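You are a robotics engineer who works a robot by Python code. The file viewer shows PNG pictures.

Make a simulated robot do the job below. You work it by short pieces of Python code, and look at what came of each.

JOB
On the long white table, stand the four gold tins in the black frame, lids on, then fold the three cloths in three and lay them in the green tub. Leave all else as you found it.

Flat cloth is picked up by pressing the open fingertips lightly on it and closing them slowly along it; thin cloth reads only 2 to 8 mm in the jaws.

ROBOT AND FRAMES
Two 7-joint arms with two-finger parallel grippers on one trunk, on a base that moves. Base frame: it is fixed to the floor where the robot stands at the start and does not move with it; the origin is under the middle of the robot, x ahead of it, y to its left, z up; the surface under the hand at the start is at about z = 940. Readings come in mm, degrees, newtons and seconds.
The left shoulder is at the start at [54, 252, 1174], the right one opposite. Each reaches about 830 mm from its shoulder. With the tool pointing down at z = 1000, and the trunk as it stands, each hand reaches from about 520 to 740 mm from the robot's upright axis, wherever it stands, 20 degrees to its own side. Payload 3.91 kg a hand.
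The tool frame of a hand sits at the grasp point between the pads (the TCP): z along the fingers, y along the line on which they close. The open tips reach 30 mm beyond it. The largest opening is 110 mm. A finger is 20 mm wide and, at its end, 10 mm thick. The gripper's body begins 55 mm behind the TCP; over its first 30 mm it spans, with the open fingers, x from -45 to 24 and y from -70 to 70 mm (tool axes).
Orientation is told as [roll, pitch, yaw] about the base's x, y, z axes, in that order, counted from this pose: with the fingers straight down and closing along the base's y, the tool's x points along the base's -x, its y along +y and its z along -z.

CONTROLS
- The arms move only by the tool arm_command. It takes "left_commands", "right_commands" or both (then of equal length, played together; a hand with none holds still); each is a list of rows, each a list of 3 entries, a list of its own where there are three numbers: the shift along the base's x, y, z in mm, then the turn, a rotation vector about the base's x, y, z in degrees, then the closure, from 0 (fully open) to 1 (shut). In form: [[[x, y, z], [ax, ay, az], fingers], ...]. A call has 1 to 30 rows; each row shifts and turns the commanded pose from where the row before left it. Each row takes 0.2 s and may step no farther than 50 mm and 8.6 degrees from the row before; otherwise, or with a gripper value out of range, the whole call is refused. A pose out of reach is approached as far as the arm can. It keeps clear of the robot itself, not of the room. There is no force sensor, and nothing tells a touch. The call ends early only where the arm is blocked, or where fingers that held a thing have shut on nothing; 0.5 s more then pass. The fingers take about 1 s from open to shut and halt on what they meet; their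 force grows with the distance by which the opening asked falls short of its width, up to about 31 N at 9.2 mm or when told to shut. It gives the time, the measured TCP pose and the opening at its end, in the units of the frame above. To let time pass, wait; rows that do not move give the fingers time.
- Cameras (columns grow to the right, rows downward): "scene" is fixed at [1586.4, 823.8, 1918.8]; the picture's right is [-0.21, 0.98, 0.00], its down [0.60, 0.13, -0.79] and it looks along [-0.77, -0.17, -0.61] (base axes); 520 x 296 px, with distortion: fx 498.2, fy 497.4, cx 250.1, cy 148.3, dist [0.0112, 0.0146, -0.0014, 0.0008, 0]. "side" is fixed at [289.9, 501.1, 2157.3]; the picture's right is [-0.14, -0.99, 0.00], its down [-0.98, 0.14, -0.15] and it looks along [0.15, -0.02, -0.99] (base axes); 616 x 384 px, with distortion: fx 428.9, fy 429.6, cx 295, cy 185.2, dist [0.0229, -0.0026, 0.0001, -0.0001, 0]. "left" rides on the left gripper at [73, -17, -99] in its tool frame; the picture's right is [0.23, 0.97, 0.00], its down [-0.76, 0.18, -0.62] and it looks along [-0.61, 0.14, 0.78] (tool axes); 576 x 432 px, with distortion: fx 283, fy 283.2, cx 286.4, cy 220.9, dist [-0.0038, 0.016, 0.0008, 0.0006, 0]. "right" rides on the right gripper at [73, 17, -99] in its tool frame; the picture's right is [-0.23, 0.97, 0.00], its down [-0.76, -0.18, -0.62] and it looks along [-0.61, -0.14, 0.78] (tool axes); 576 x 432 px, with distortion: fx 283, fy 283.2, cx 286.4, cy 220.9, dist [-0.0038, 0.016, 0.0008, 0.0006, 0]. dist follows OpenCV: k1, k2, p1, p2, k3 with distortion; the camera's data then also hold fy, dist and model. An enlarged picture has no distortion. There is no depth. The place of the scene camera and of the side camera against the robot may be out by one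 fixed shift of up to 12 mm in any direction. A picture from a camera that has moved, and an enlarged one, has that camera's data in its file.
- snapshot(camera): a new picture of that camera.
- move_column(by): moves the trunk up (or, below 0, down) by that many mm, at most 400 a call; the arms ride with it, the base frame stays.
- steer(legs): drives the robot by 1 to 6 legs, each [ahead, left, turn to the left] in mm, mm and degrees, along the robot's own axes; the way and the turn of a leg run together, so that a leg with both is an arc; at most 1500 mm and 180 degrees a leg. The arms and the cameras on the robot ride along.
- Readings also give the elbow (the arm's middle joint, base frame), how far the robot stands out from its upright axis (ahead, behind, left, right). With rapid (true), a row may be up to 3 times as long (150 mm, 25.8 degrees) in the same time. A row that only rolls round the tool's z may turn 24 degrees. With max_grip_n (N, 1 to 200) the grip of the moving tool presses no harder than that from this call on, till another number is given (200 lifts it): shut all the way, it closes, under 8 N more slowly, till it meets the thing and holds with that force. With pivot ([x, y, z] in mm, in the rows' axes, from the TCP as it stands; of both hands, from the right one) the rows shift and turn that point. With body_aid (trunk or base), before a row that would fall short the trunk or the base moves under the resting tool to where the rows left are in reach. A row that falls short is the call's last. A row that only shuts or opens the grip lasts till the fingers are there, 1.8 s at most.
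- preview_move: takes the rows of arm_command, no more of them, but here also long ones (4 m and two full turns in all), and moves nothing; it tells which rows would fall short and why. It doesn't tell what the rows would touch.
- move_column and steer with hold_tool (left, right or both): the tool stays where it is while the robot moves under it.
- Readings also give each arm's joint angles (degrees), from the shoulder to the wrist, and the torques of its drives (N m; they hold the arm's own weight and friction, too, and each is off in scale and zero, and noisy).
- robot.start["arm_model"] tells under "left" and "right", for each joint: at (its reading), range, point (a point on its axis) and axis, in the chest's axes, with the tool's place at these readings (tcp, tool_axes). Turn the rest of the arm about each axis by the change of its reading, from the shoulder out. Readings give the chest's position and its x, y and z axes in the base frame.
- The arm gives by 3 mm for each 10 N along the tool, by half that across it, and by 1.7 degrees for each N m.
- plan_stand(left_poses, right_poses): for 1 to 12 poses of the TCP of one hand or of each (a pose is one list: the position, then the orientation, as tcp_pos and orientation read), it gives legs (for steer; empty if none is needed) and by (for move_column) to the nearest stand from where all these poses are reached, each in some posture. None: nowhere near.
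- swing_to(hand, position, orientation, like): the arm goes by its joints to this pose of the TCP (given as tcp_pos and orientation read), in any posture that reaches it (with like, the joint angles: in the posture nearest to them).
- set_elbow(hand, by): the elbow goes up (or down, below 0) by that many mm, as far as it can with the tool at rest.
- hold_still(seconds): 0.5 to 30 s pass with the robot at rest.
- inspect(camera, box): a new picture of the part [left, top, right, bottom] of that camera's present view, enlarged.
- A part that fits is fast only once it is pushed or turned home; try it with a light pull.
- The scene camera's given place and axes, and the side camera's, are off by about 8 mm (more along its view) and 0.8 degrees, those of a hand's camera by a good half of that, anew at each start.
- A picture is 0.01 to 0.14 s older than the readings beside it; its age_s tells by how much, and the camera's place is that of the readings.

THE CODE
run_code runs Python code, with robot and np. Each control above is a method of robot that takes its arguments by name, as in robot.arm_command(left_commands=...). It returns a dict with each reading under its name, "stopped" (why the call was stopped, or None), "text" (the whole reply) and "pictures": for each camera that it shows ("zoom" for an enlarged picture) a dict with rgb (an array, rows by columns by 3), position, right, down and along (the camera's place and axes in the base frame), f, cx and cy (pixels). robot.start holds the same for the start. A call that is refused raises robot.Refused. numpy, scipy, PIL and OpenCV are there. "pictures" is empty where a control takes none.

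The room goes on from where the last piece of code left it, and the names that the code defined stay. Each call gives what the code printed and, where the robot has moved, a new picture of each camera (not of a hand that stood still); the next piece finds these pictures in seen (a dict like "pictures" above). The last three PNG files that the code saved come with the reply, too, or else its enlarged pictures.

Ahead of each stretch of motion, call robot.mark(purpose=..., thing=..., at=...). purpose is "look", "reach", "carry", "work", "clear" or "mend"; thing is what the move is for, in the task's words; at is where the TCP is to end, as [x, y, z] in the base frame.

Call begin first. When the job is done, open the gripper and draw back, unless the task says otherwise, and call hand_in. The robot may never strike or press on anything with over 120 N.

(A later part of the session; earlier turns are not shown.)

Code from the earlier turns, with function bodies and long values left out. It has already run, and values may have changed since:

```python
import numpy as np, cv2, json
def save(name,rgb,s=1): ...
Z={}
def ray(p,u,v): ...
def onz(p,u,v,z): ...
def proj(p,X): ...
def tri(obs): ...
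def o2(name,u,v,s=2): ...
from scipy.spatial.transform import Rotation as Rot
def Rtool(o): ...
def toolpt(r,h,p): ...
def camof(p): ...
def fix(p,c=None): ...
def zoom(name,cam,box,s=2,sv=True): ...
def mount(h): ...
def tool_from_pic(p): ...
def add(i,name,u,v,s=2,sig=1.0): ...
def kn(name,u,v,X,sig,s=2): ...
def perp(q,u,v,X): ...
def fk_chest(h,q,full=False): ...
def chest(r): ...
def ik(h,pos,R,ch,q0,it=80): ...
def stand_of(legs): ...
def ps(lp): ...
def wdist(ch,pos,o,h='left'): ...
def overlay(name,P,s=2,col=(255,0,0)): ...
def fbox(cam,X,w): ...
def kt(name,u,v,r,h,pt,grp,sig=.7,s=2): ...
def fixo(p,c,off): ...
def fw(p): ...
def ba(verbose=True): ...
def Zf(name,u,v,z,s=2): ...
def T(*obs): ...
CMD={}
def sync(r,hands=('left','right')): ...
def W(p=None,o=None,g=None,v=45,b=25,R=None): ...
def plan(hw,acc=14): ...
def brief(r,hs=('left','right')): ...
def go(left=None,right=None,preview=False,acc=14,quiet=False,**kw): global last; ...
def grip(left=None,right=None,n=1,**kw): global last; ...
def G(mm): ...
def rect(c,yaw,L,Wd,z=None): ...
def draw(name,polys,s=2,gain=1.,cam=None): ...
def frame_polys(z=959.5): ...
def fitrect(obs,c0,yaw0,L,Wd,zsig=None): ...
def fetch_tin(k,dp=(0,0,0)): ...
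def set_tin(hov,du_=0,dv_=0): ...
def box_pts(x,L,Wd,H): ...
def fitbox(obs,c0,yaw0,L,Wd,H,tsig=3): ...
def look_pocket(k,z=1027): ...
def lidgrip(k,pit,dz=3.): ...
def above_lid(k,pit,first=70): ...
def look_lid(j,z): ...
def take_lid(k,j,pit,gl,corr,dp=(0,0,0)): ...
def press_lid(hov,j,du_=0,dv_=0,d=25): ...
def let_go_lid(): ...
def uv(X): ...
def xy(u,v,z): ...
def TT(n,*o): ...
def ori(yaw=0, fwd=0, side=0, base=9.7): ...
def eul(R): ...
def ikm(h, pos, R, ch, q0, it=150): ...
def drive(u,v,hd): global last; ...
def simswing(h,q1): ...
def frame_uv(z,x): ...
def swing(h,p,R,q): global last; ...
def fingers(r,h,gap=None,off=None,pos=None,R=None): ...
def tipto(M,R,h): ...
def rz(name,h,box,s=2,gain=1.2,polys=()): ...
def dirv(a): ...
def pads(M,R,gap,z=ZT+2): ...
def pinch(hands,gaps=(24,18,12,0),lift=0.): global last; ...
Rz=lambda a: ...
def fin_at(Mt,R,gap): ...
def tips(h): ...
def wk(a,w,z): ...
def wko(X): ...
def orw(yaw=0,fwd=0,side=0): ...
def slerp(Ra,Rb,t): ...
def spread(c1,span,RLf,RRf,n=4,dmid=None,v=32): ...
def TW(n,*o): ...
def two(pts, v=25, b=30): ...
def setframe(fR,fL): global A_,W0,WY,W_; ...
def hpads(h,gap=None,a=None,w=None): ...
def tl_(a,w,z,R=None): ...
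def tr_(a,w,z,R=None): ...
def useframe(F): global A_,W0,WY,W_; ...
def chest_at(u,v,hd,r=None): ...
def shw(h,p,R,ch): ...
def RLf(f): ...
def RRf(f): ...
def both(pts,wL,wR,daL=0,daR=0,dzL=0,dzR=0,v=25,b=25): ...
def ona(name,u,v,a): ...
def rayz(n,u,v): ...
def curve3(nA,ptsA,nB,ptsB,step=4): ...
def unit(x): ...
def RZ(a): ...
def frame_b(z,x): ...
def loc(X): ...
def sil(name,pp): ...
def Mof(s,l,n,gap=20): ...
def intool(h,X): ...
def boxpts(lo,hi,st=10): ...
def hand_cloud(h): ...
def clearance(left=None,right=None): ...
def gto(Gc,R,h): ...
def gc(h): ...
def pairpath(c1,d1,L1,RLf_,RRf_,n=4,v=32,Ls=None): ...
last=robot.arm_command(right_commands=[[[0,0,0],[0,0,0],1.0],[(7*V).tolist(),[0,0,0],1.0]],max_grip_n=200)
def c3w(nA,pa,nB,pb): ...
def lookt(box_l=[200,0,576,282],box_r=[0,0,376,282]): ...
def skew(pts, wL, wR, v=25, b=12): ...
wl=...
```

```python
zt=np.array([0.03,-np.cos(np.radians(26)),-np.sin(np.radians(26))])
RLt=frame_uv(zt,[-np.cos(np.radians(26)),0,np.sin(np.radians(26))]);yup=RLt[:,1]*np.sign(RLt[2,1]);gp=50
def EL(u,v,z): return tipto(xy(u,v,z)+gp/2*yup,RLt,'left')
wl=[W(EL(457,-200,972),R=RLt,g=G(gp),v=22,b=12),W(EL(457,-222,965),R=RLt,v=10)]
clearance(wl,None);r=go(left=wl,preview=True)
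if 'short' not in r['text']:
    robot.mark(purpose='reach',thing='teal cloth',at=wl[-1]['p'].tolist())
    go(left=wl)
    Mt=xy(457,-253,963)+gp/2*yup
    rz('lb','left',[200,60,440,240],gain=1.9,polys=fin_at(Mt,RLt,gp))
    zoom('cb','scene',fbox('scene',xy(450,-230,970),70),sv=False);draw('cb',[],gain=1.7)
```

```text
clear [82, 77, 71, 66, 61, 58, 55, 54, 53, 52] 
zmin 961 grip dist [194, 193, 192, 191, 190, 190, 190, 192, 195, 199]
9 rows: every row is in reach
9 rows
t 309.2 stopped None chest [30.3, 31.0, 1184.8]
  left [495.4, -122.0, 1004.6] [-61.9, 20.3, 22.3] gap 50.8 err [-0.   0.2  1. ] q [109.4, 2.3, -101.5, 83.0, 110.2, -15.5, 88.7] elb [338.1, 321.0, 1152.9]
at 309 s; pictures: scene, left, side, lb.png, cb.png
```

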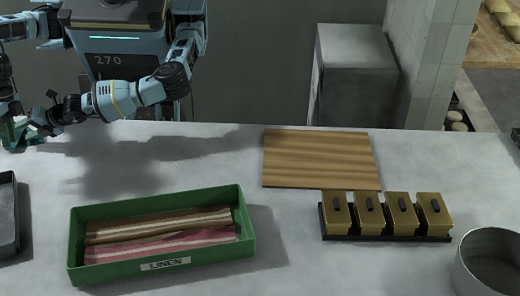

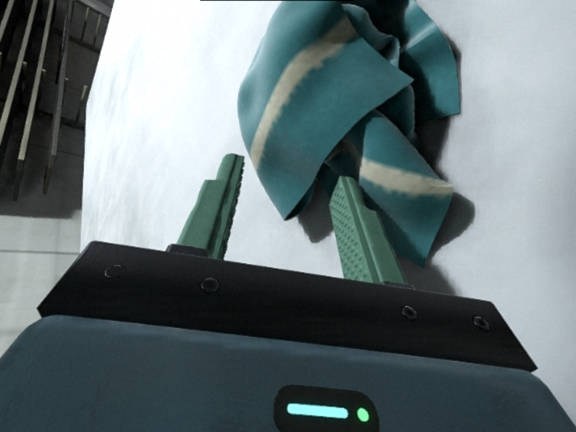

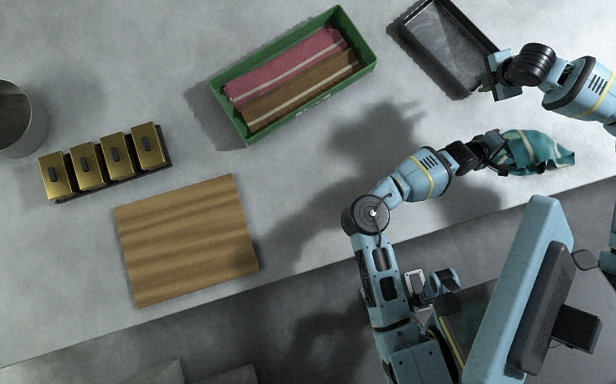

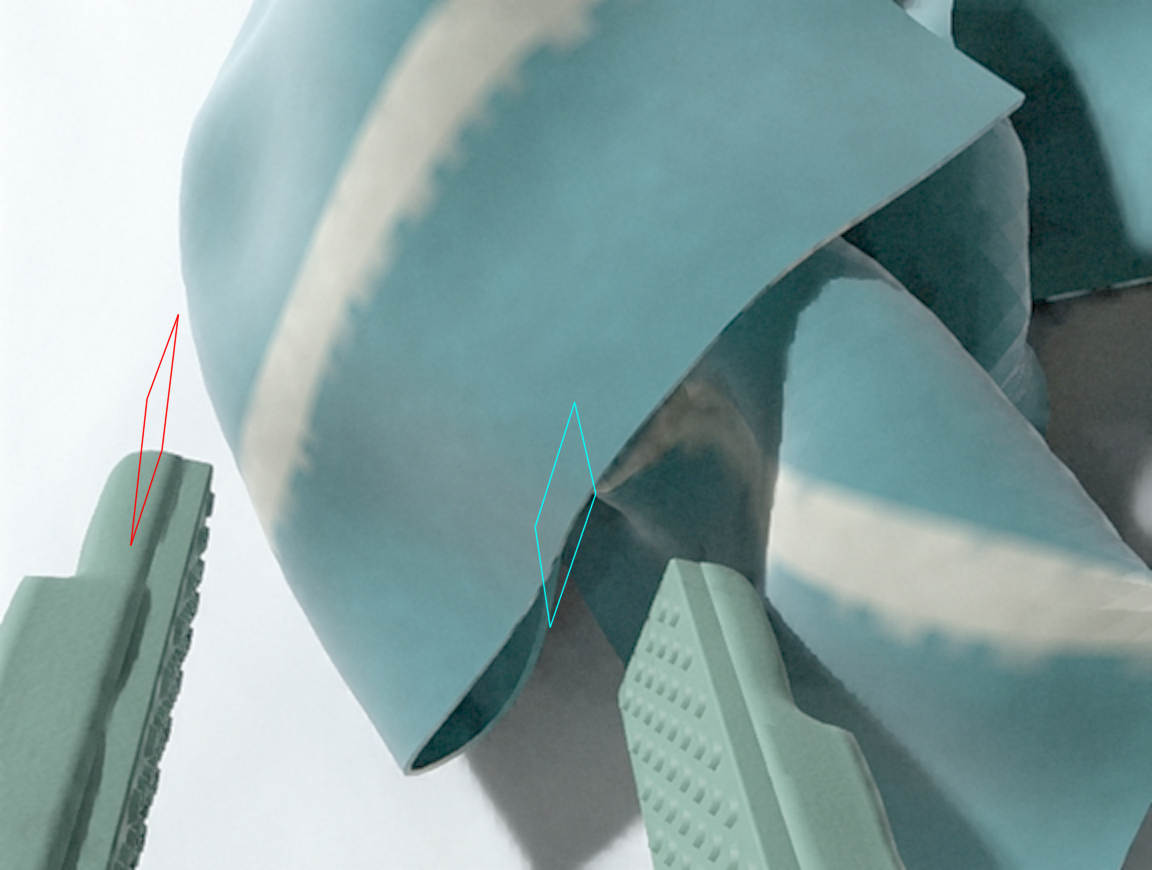

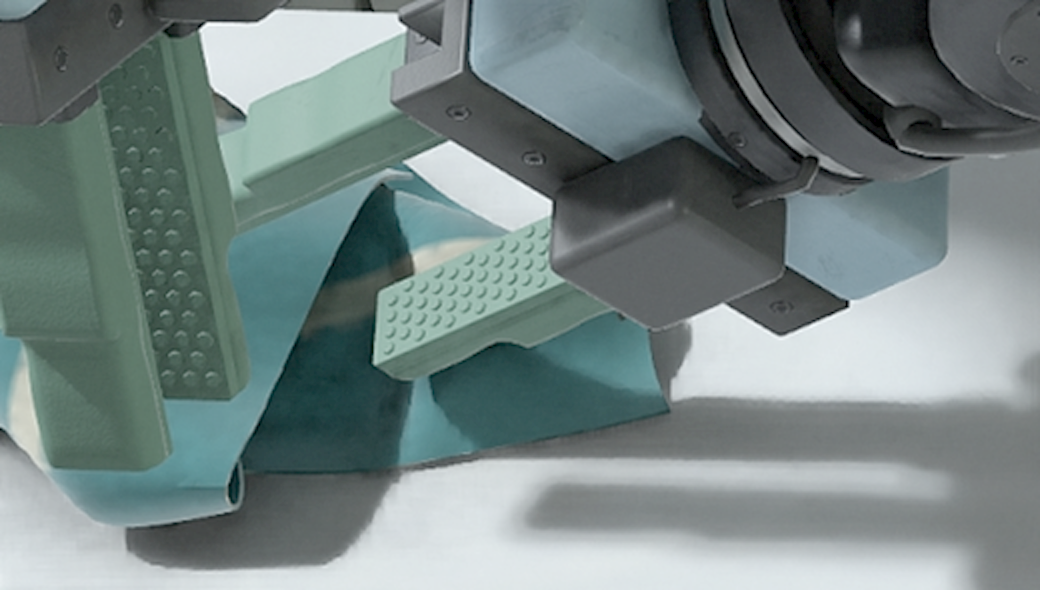

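```python
sc=[(385,186),(360,212),(335,260),(315,305),(295,348),(272,395),(255,440),(236,470)]
lbh=[(842,235),(770,285),(715,340),(655,420),(600,488),(570,530),(548,580),(510,630),(460,700),(412,765)]
print('left+scene');oh=curve3('cb',sc[2:7],'lb',lbh)
print('left+side');oh2=curve3('sb',[(622,495),(595,440),(565,385),(535,328),(500,265)],'lb',lbh)
print('side+scene');oh3=curve3('sb',[(622,495),(595,440),(565,385),(535,328),(500,265)],'cb',sc)
TT('finger near',('lb',672,560),('cb',378,290));TT('finger far',('lb',619,695),('cb',374,362))
TT('fold',('lb',412,770),('cb',232,492),('sb',453,174));TT('corner',('lb',1024,98),('sb',671,658))
```

```text
left+scene
(335, 260) [([453.7, -225.7, 981.9], [557.0, 559.0], 0.0)]
(315, 305) [([466.0, -225.9, 978.9], [504.0, 638.0], 0.0)]
(295, 348) [([478.8, -225.7, 976.8], [450.0, 713.0], 0.0)]
(272, 395) [([490.2, -227.3, 972.8], [412.0, 764.0], 0.2)]
(255, 440) [([495.5, -231.9, 965.2], [412.0, 764.0], 1.2)]
left+side
(622, 495) [([426.5, -228.8, 983.5], [713.0, 342.0], 0.1)]
(595, 440) [([439.0, -229.0, 981.6], [638.0, 441.0], 0.1)]
(565, 385) [([451.7, -227.5, 981.2], [567.0, 537.0], 0.0)]
(535, 328) [([465.3, -230.1, 974.3], [521.0, 616.0], 0.1)]
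(500, 265) [([480.1, -228.6, 973.4], [455.0, 706.0], 0.0)]
side+scene
(622, 495) [([427.4, -237.1, 968.7], [347.0, 237.0], 0.0)]
(595, 440) [([440.4, -240.4, 961.2], [318.0, 298.0], 0.0)]
(565, 385) [([453.2, -239.0, 960.9], [301.0, 335.0], 0.0)]
(535, 328) [([466.4, -237.5, 961.0], [284.0, 371.0], 0.0)]
(500, 265) [([481.9, -239.6, 953.6], [255.0, 441.0], 0.1)]
finger near [ 478.4 -144.2  969.7] uv [ 447.3 -222.8  969.7] [0.8, 0.8]
finger far [ 494.7 -137.4  963.1] uv [ 464.5 -218.8  963.1] [0.9, 0.9]
fold [ 535.3 -148.6  956.6] uv [ 502.6 -236.7  956.6] [2.4, 1.6, 0.9]
corner [ 427.  -165.7  966.8] uv [ 393.  -235.3  966.8] [0.5, 0.5]
at 309 s; pictures: none, as the robot has not moved
```

```python
wl=[W(EL(457,-251,963),R=RLt,v=9)]
robot.mark(purpose='reach',thing='teal cloth',at=wl[-1]['p'].tolist())
go(left=wl)
rz('la','left',[200,60,440,240],gain=1.9)
pinch(['left'],gaps=(38,26,14,0))
rz('lb','left',[180,60,420,240],gain=1.9)
zoom('cb','scene',fbox('scene',xy(450,-230,970),70),sv=False);draw('cb',[],gain=1.7)
```

```text
4 rows
t 310.5 stopped None chest [30.2, 31.0, 1184.9]
  left [499.6, -150.6, 1003.0] [-61.9, 20.3, 22.3] gap 50.8 err [-0.7  0.2  1.4] q [108.2, -2.7, -100.5, 77.5, 110.0, -16.6, 88.4] elb [339.8, 292.1, 1146.1]
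t 312.2 stopped None chest [30.3, 31.0, 1184.9]
  left [500.0, -151.3, 1002.7] [-61.9, 20.3, 22.3] gap 1.8 err [-0.3 -0.5  1.1] q [108.0, -2.8, -100.3, 77.3, 110.1, -16.8, 88.2] elb [339.9, 291.0, 1146.1]
at 312 s; pictures: scene, left, side, la.png, lb.png, cb.png
```

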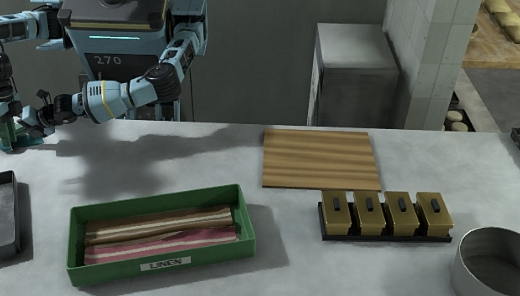

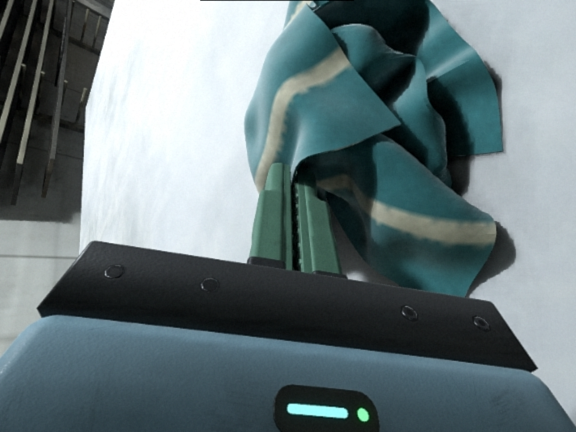

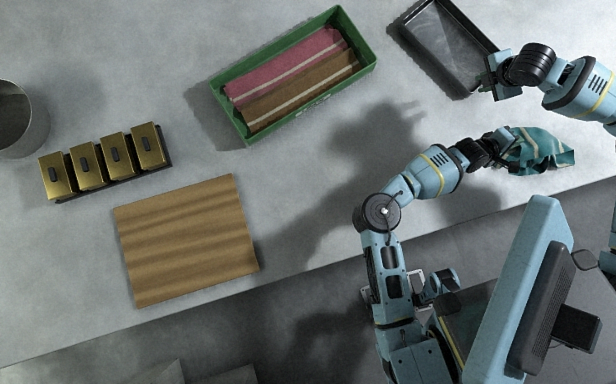

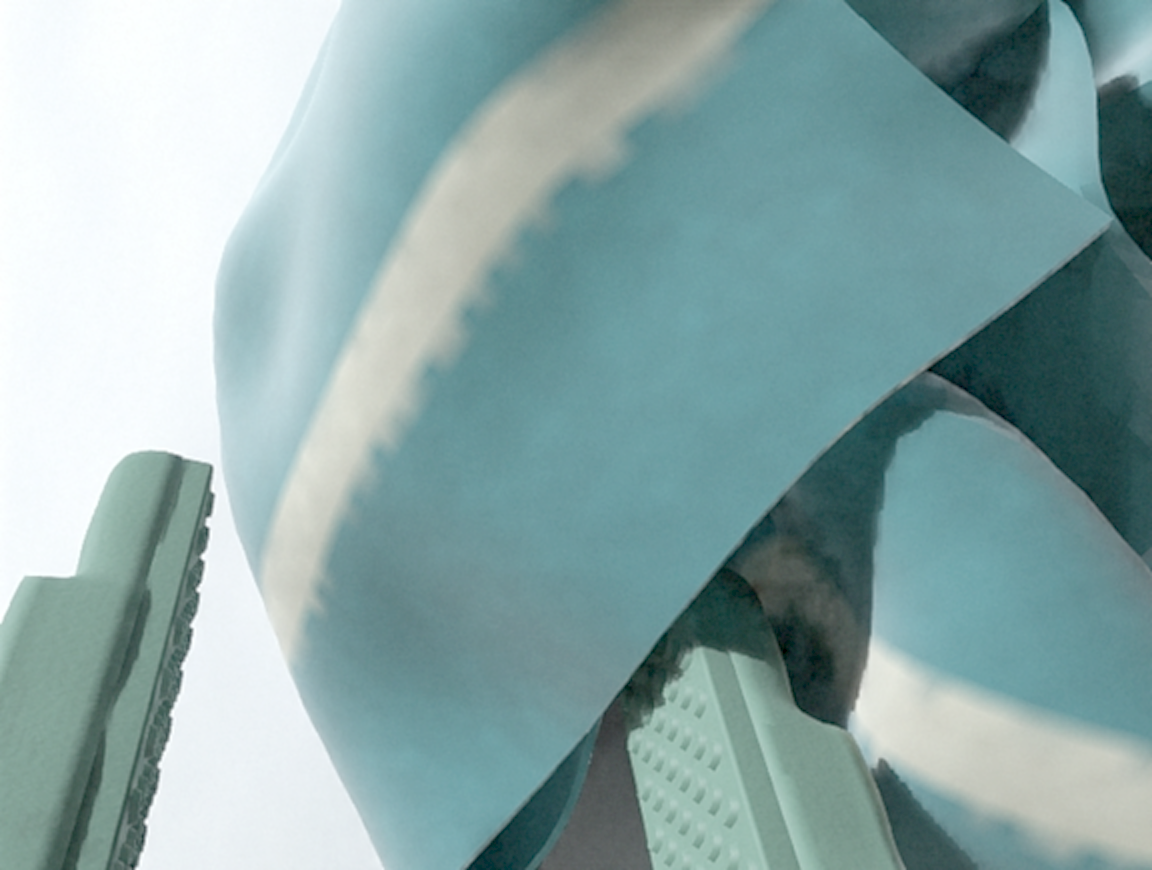

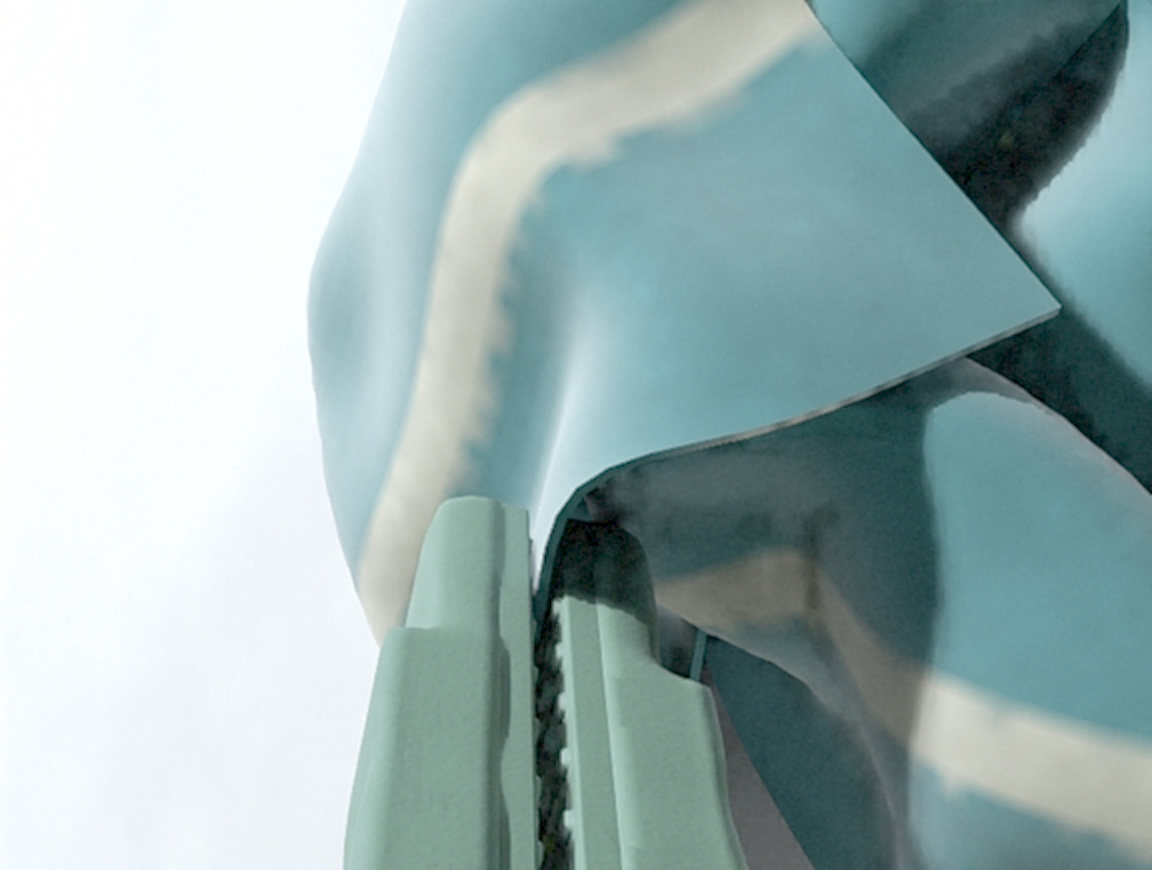

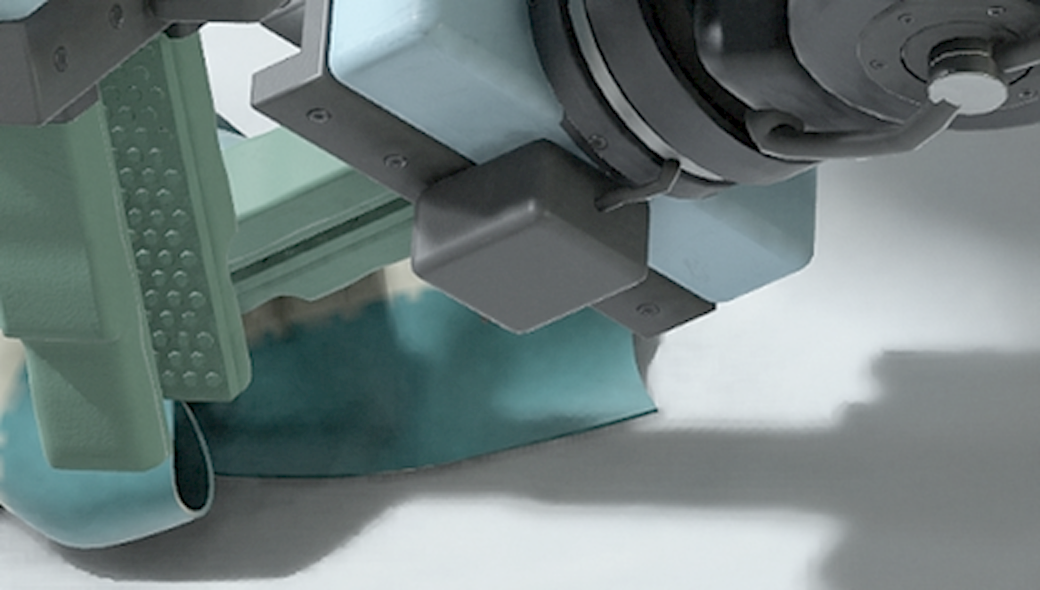

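```python
RLb=frame_uv([0.5,-0.1,-0.86],[0,1,0]);RRb=frame_uv([0.38,0.66,-0.65],[0,-0.7,-0.7])
Rl0=CMD['left'][1];Rr0=CMD['right'][1];GL0=gc('left');print(uv(GL0),uv(gc('right')))
GLb=xy(485,-55,1180)
wl=[W(gto(xy(470,-200,1060),slerp(Rl0,RLb,.25),'left'),R=slerp(Rl0,RLb,.25),v=32,b=40),W(gto(xy(478,-120,1135),slerp(Rl0,RLb,.65),'left'),R=slerp(Rl0,RLb,.65),v=40,b=40),W(gto(GLb,RLb,'left'),R=RLb,v=40)]
wr=[W(gto(xy(640,-215,1115),slerp(Rr0,RRb,.25),'right'),R=slerp(Rr0,RRb,.25),v=32,b=40),W(gto(xy(580,-265,1160),slerp(Rr0,RRb,.65),'right'),R=slerp(Rr0,RRb,.65),v=40,b=40),W(gto(xy(470,-215,1165),RRb,'right'),R=RRb,v=40,g=G(34))]
clearance(wl,wr);r=go(left=wl,right=wr,preview=True)
```

```text
[ 466.8 -251.8  988.1] [ 631.8 -162.9 1084.2]
clear [52, 48, 42, 39, 41, 45, 51, 56, 59, 62, 68, 76, 86, 97, 108, 121, 125, 124, 122, 122, 123, 125, 129, 132, 134] 
zmin 959 grip dist [210, 206, 199, 192, 187, 183, 180, 178, 174, 169, 165, 163, 163, 165, 169, 174, 174, 169, 163, 159, 157, 157, 158, 160, 161]
24 rows: every row is in reach
at 312 s; pictures: scene, side
```

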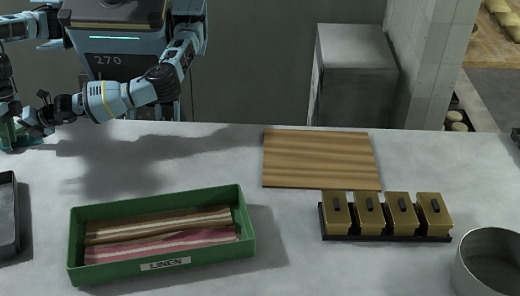

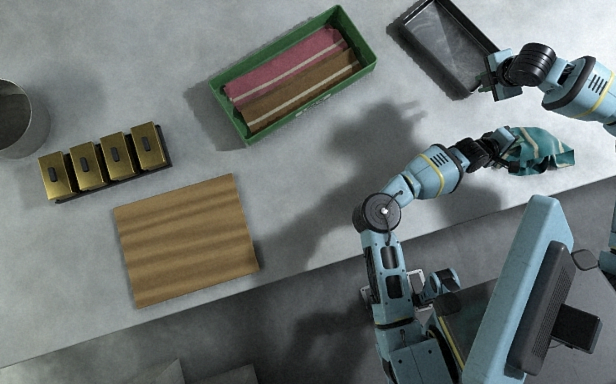

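```python
robot.mark(purpose='carry',thing='teal cloth',at=wl[-1]['p'].tolist())
go(left=wl,right=wr)
C=xy(480,-110,1090)
zoom('cb','scene',fbox('scene',C,170),sv=False);draw('cb',[],gain=1.6)
rz('rb','right',[90,0,490,300],gain=1.7);rz('lb','left',[100,20,460,290],gain=1.7);zoom('sb','side',fbox('side',C,150),sv=False)
```

```text
24 rows
t 317.5 stopped None chest [30.5, 31.1, 1184.2]
  left [478.5, 29.5, 1203.0] [30.6, -4.9, -83.3] gap 1.8 err [-0.   0.6  1. ] q [146.9, 4.5, -94.7, 92.1, 93.9, -79.8, -2.6] elb [282.0, 324.1, 1362.9]
  right [492.0, -149.4, 1177.2] [-22.5, -45.2, 99.8] gap 32.5 err [-1.3 -0.6  0.7] q [124.7, 75.2, -80.5, 118.6, 116.0, -59.1, -37.1] elb [249.9, -507.0, 1205.1]
at 318 s; pictures: scene, right, left, side, cb.png, rb.png, lb.png
```

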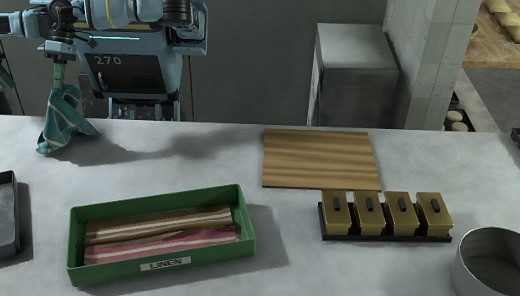

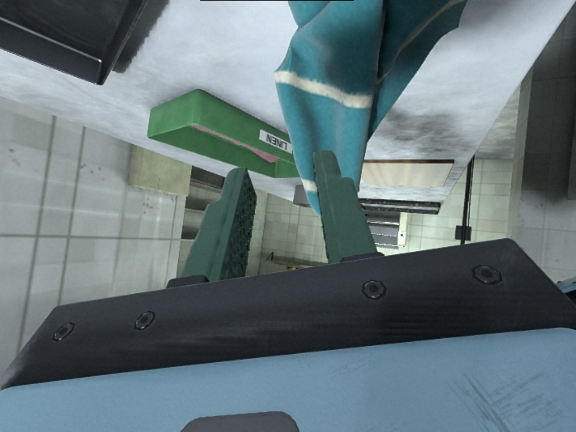

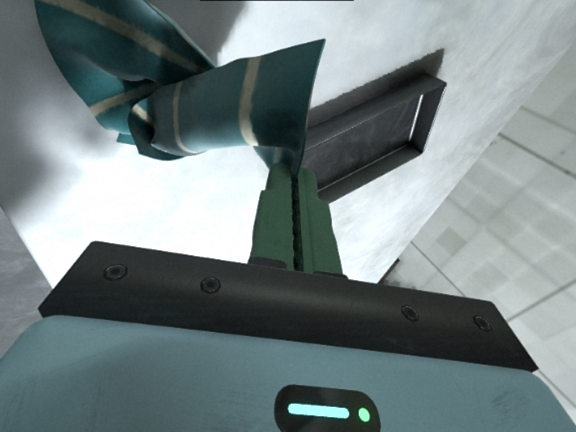

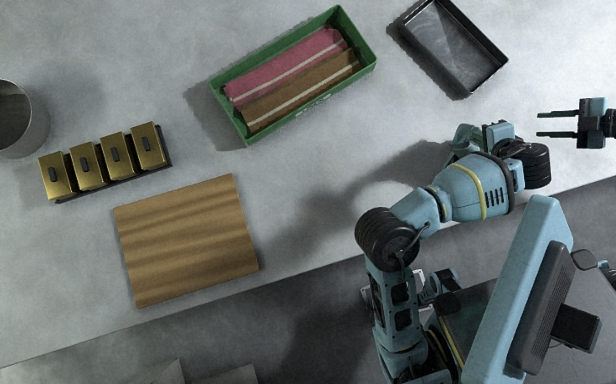

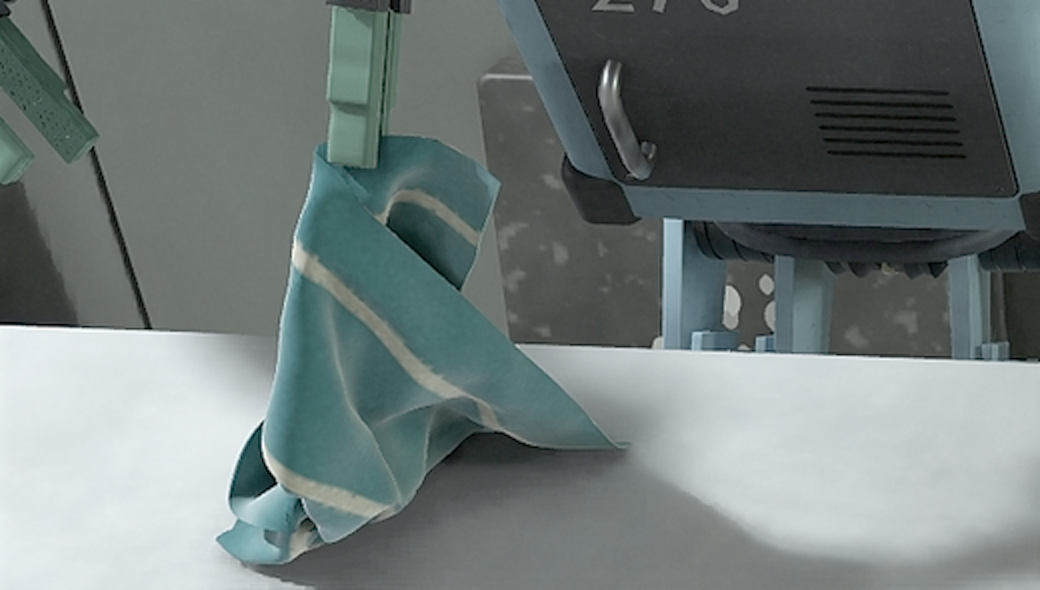

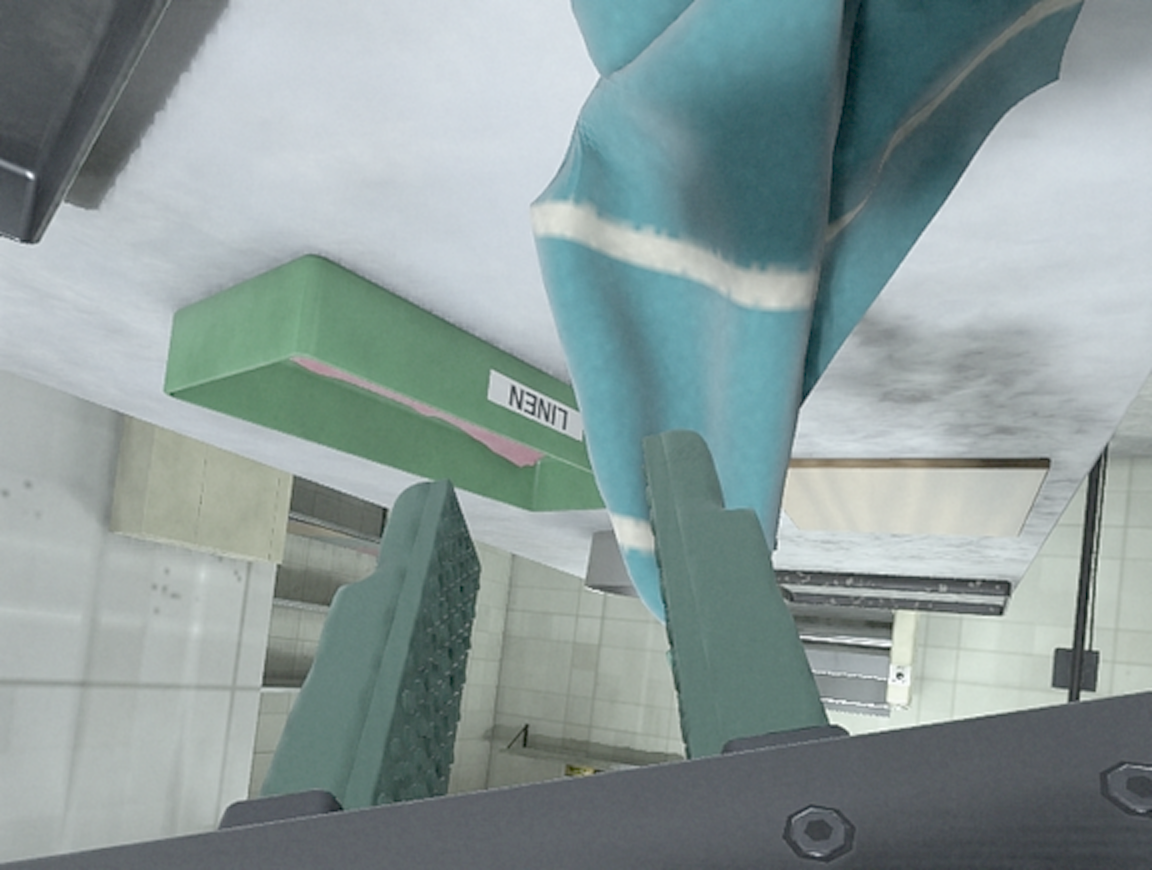

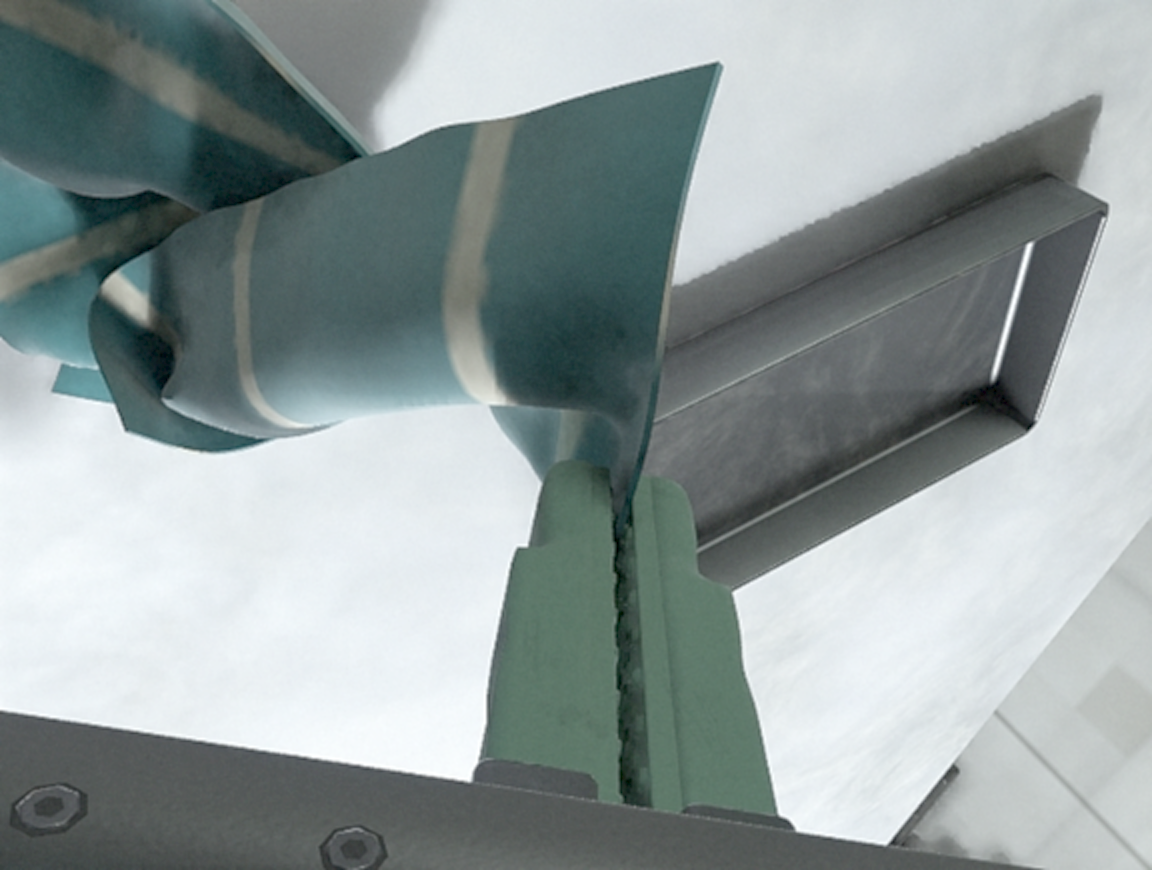

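```python
TT('far corner',('cb',630,445),('rb',1058,78))
oh=curve3('cb',[(470,298),(505,335),(545,373),(585,407),(610,438)],'rb',[(803,405),(860,325),(930,225),(980,150),(1005,118),(1035,92),(1058,78)])
oh2=curve3('cb',[(470,298),(505,335),(545,373),(585,407)],'lb',[(368,155),(320,105),(270,50),(220,0)])
TT('near corner',('cb',501,183),('lb',720,65))
print(intool('left',T(('cb',501,183),('lb',720,65))[0]))
draw('sb',[],gain=1.6);rz('la','left',[0,0,300,225],gain=1.9)
zoom('cb2','scene',fbox('scene',gc('left')+[0,0,-50],80),sv=False);draw('cb2',[],gain=1.7)
```

```text
far corner [380.6  74.2 938.3] uv [387.7   9.  938.3] [2.1, 2.1]
(470, 298) [([463.8, -28.1, 1079.4], [803.0, 405.0], 1.5)]
(505, 335) [([452.2, -18.9, 1051.3], [847.0, 343.0], 0.1)]
(545, 373) [([433.2, -11.0, 1014.9], [909.0, 255.0], 0.0)]
(585, 407) [([419.6, 0.5, 984.0], [954.0, 189.0], 0.0)]
(610, 438) [([404.3, 5.0, 954.1], [1006.0, 117.0], 1.3)]
(470, 298) [([470.0, -24.4, 1085.2], [335.0, 120.0], 0.0)]
(505, 335) [([459.1, -16.0, 1056.0], [233.0, 13.0], 0.0)]
(545, 373) [([459.2, -9.7, 1034.4], [222.0, 2.0], 9.5)]
(585, 407) [([460.7, -3.2, 1016.1], [222.0, 2.0], 20.1)]
near corner [ 482.5   94.8 1166.2] uv [ 491.6   12.2 1166.2] [1.3, 1.3]
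[67.8 -2.1 -0.7]
at 318 s; pictures: sb.png, la.png, cb2.png
```

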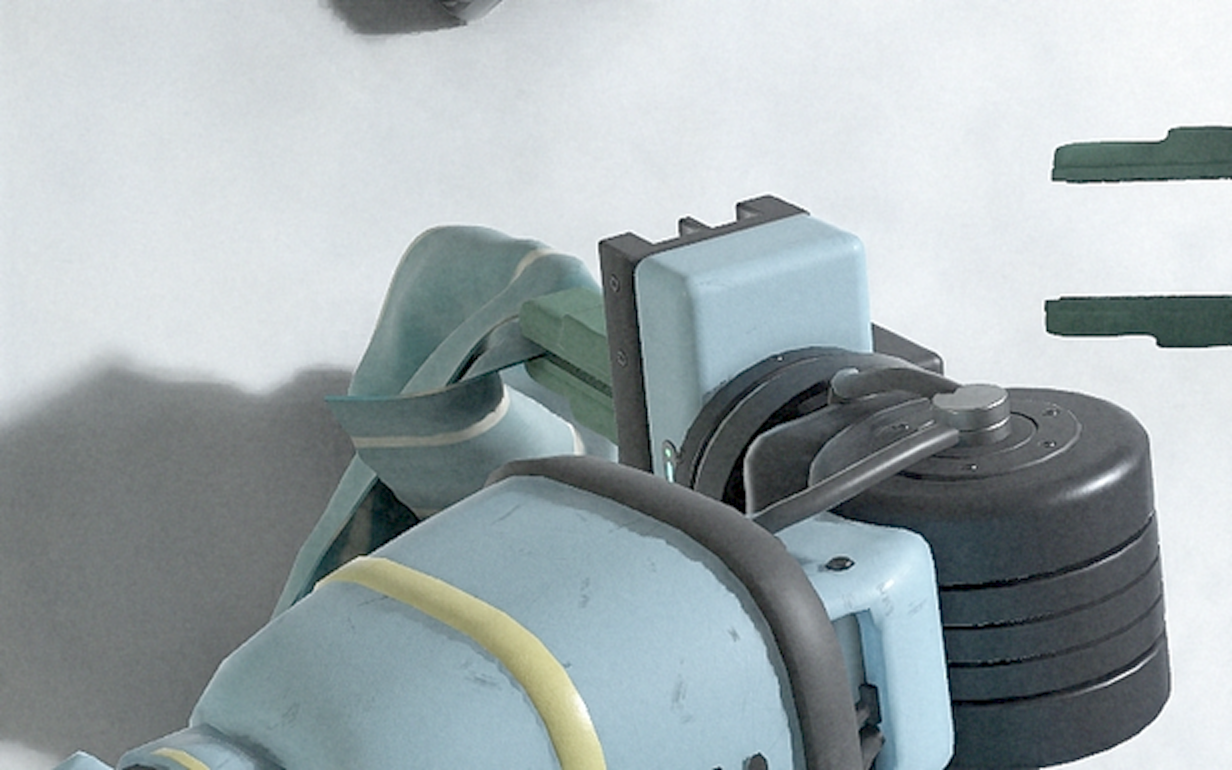

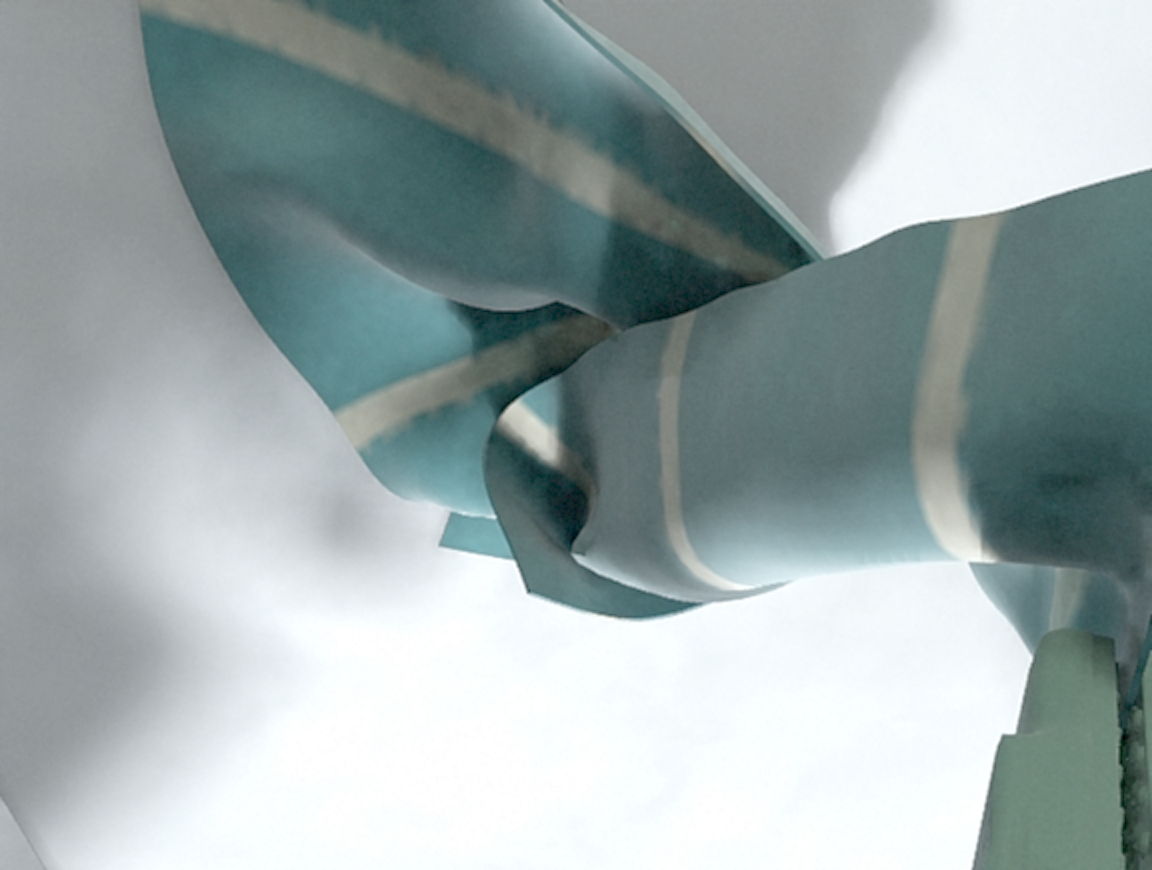

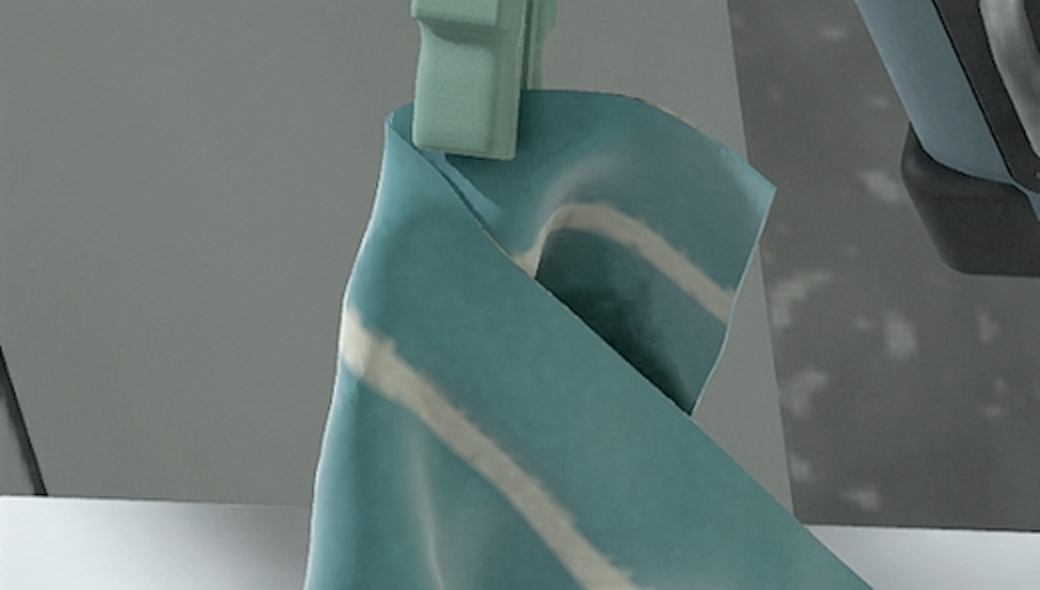

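```python
import inspect as _i
print(uv(gc('left')),uv(gc('right')))
zoom('sb','side',fbox('side',xy(470,-50,1100),240),sv=False);draw('sb',[],gain=1.5)
zoom('cb','scene',fbox('scene',xy(470,-50,1080),220),sv=False);draw('cb',[],gain=1.6)
rz('rb','right',[0,0,576,432],gain=1.6)
```

```text
[ 485.  -55. 1180.] [ 470. -215. 1165.]
at 318 s; pictures: sb.png, cb.png, rb.png
```

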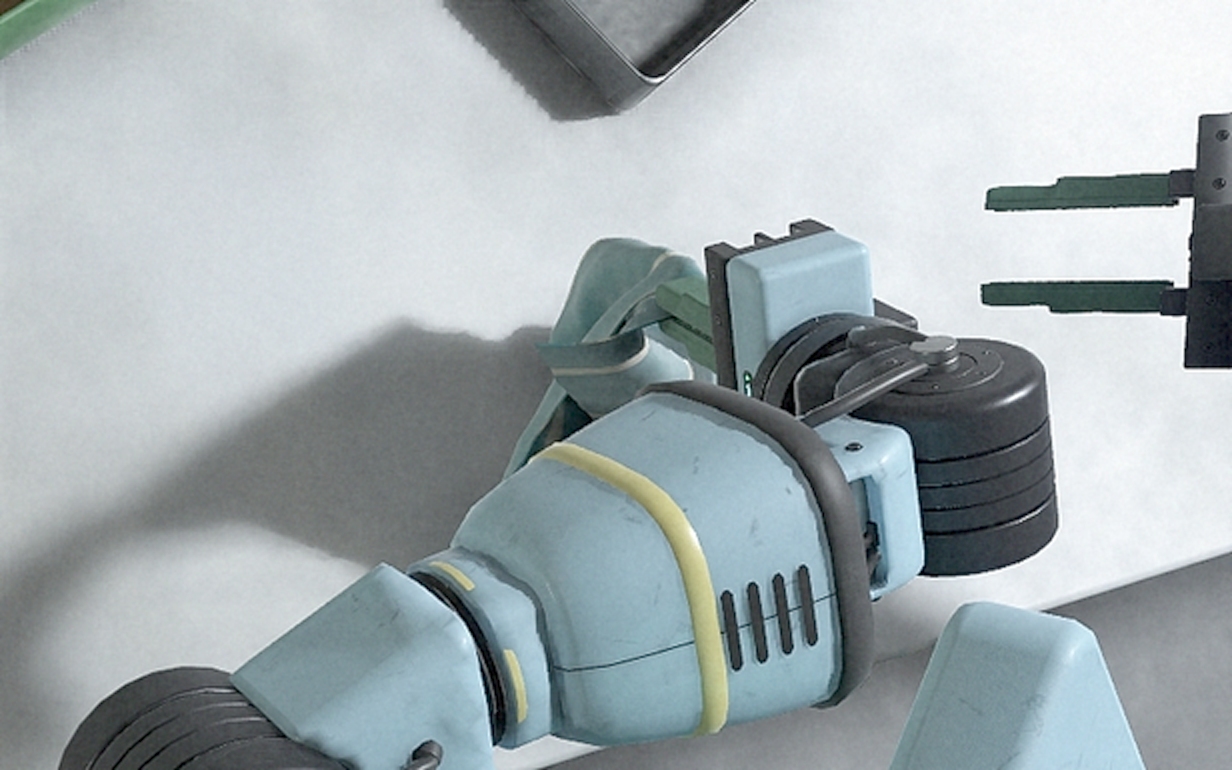

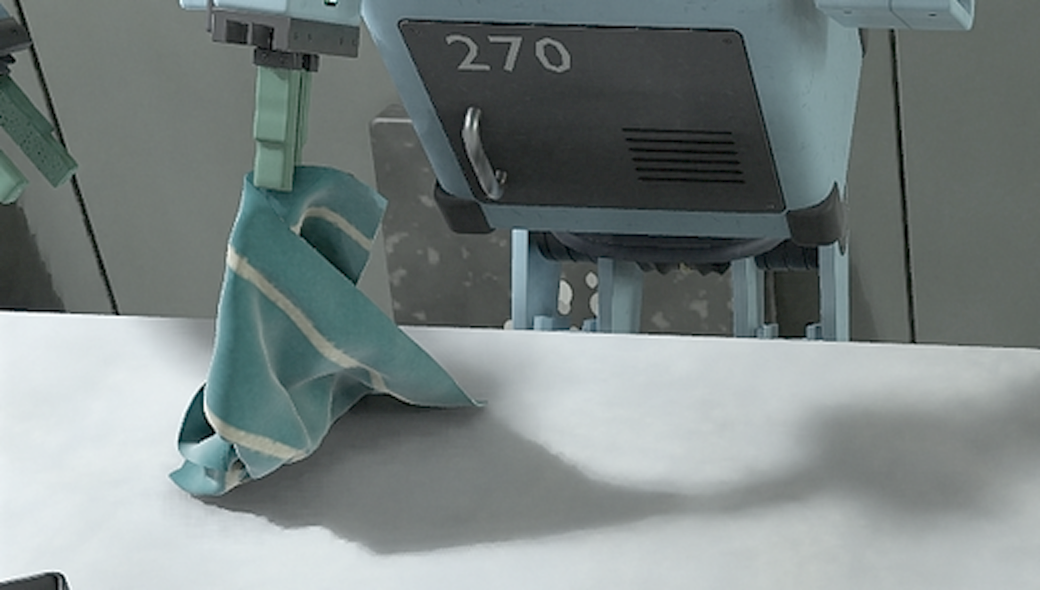

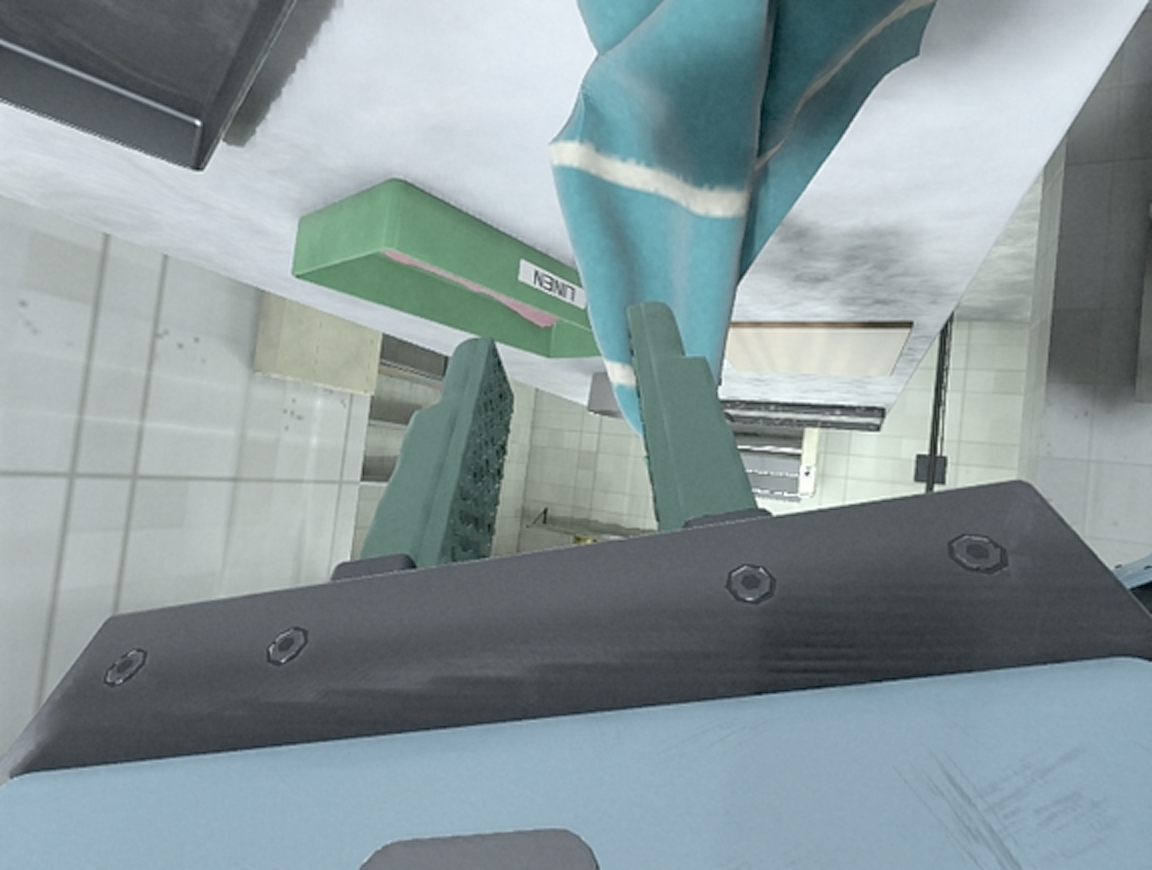

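```python
ch=chest(last)
RLp=frame_uv([0.74,0.15,-0.65],[0.64,0.13,0.76])
Rm=slerp(CMD['left'][1],RLp,0.4)
for g_,R_ in [(xy(520,-10,1290),Rm),(xy(580,70,1365),RLp),(xy(560,70,1350),RLp)]:
    print(shw('left',gto(g_,R_,'left'),R_,ch))
wl=[W(gto(xy(520,-10,1290),Rm,'left'),R=Rm,v=32,b=40),W(gto(xy(580,70,1365),RLp,'left'),R=RLp,v=30)]
go(left=wl,preview=True);clearance(wl,None)
print(np.degrees(Rot.from_matrix(RLp@CMD['left'][1].T).magnitude()))
```

```text
([150, 3, -87, 76, 91, -97, -49], np.float64(0.0), [269, 314, 1382])
([151, 9, -86, 73, 76, -98, -109], np.float64(0.0), [258, 349, 1387])
([152, 12, -86, 80, 77, -98, -104], np.float64(0.0), [253, 362, 1388])
18 rows: every row is in reach
clear [134, 137, 144, 154, 164, 175, 186, 197, 206, 215, 225, 235, 242, 248, 254, 261, 268, 275, 278] 
zmin 1145 grip dist [161, 165, 175, 187, 200, 214, 229, 243, 256, 268, 279, 291, 303, 315, 326, 338, 350, 360, 365]
84.68085801805573
at 318 s; pictures: scene, side
```

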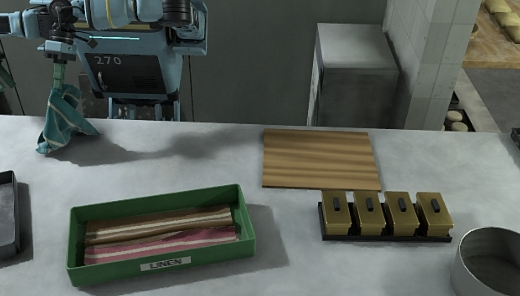

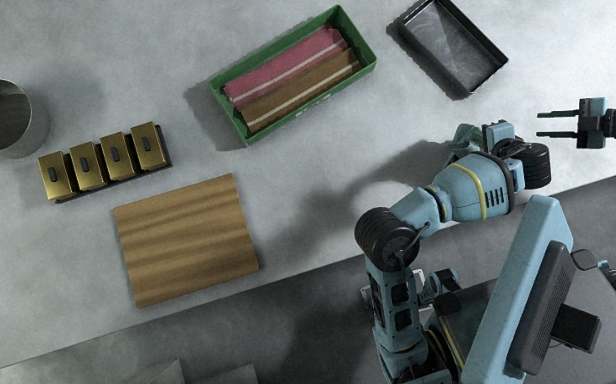

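```python
gL=xy(570,60,1350)
robot.mark(purpose='work',thing='teal cloth',at=gto(gL,RLp,'left').tolist())
wl=[W(gto(xy(515,-10,1285),Rm,'left'),R=Rm,v=30,b=40),W(gto(gL,RLp,'left'),R=RLp,v=28)]
go(left=wl)
zoom('sb','side',fbox('side',xy(540,20,1170),240),sv=False);draw('sb',[],gain=1.5)
zoom('cb','scene',fbox('scene',xy(540,20,1130),220),sv=False);draw('cb',[],gain=1.6)
rz('rb','right',[0,0,576,432],gain=1.6)
```

```text
19 rows
t 322.4 stopped None chest [30.8, 30.9, 1183.3]
  left [539.4, 151.4, 1368.8] [0.0, 49.1, -158.9] gap 1.8 err [0.4 0.6 1. ] q [156.9, 9.4, -94.3, 76.3, 83.6, -92.2, -104.9] elb [241.2, 345.9, 1405.9]
at 325 s; pictures: scene, left, side, sb.png, cb.png, rb.png
```

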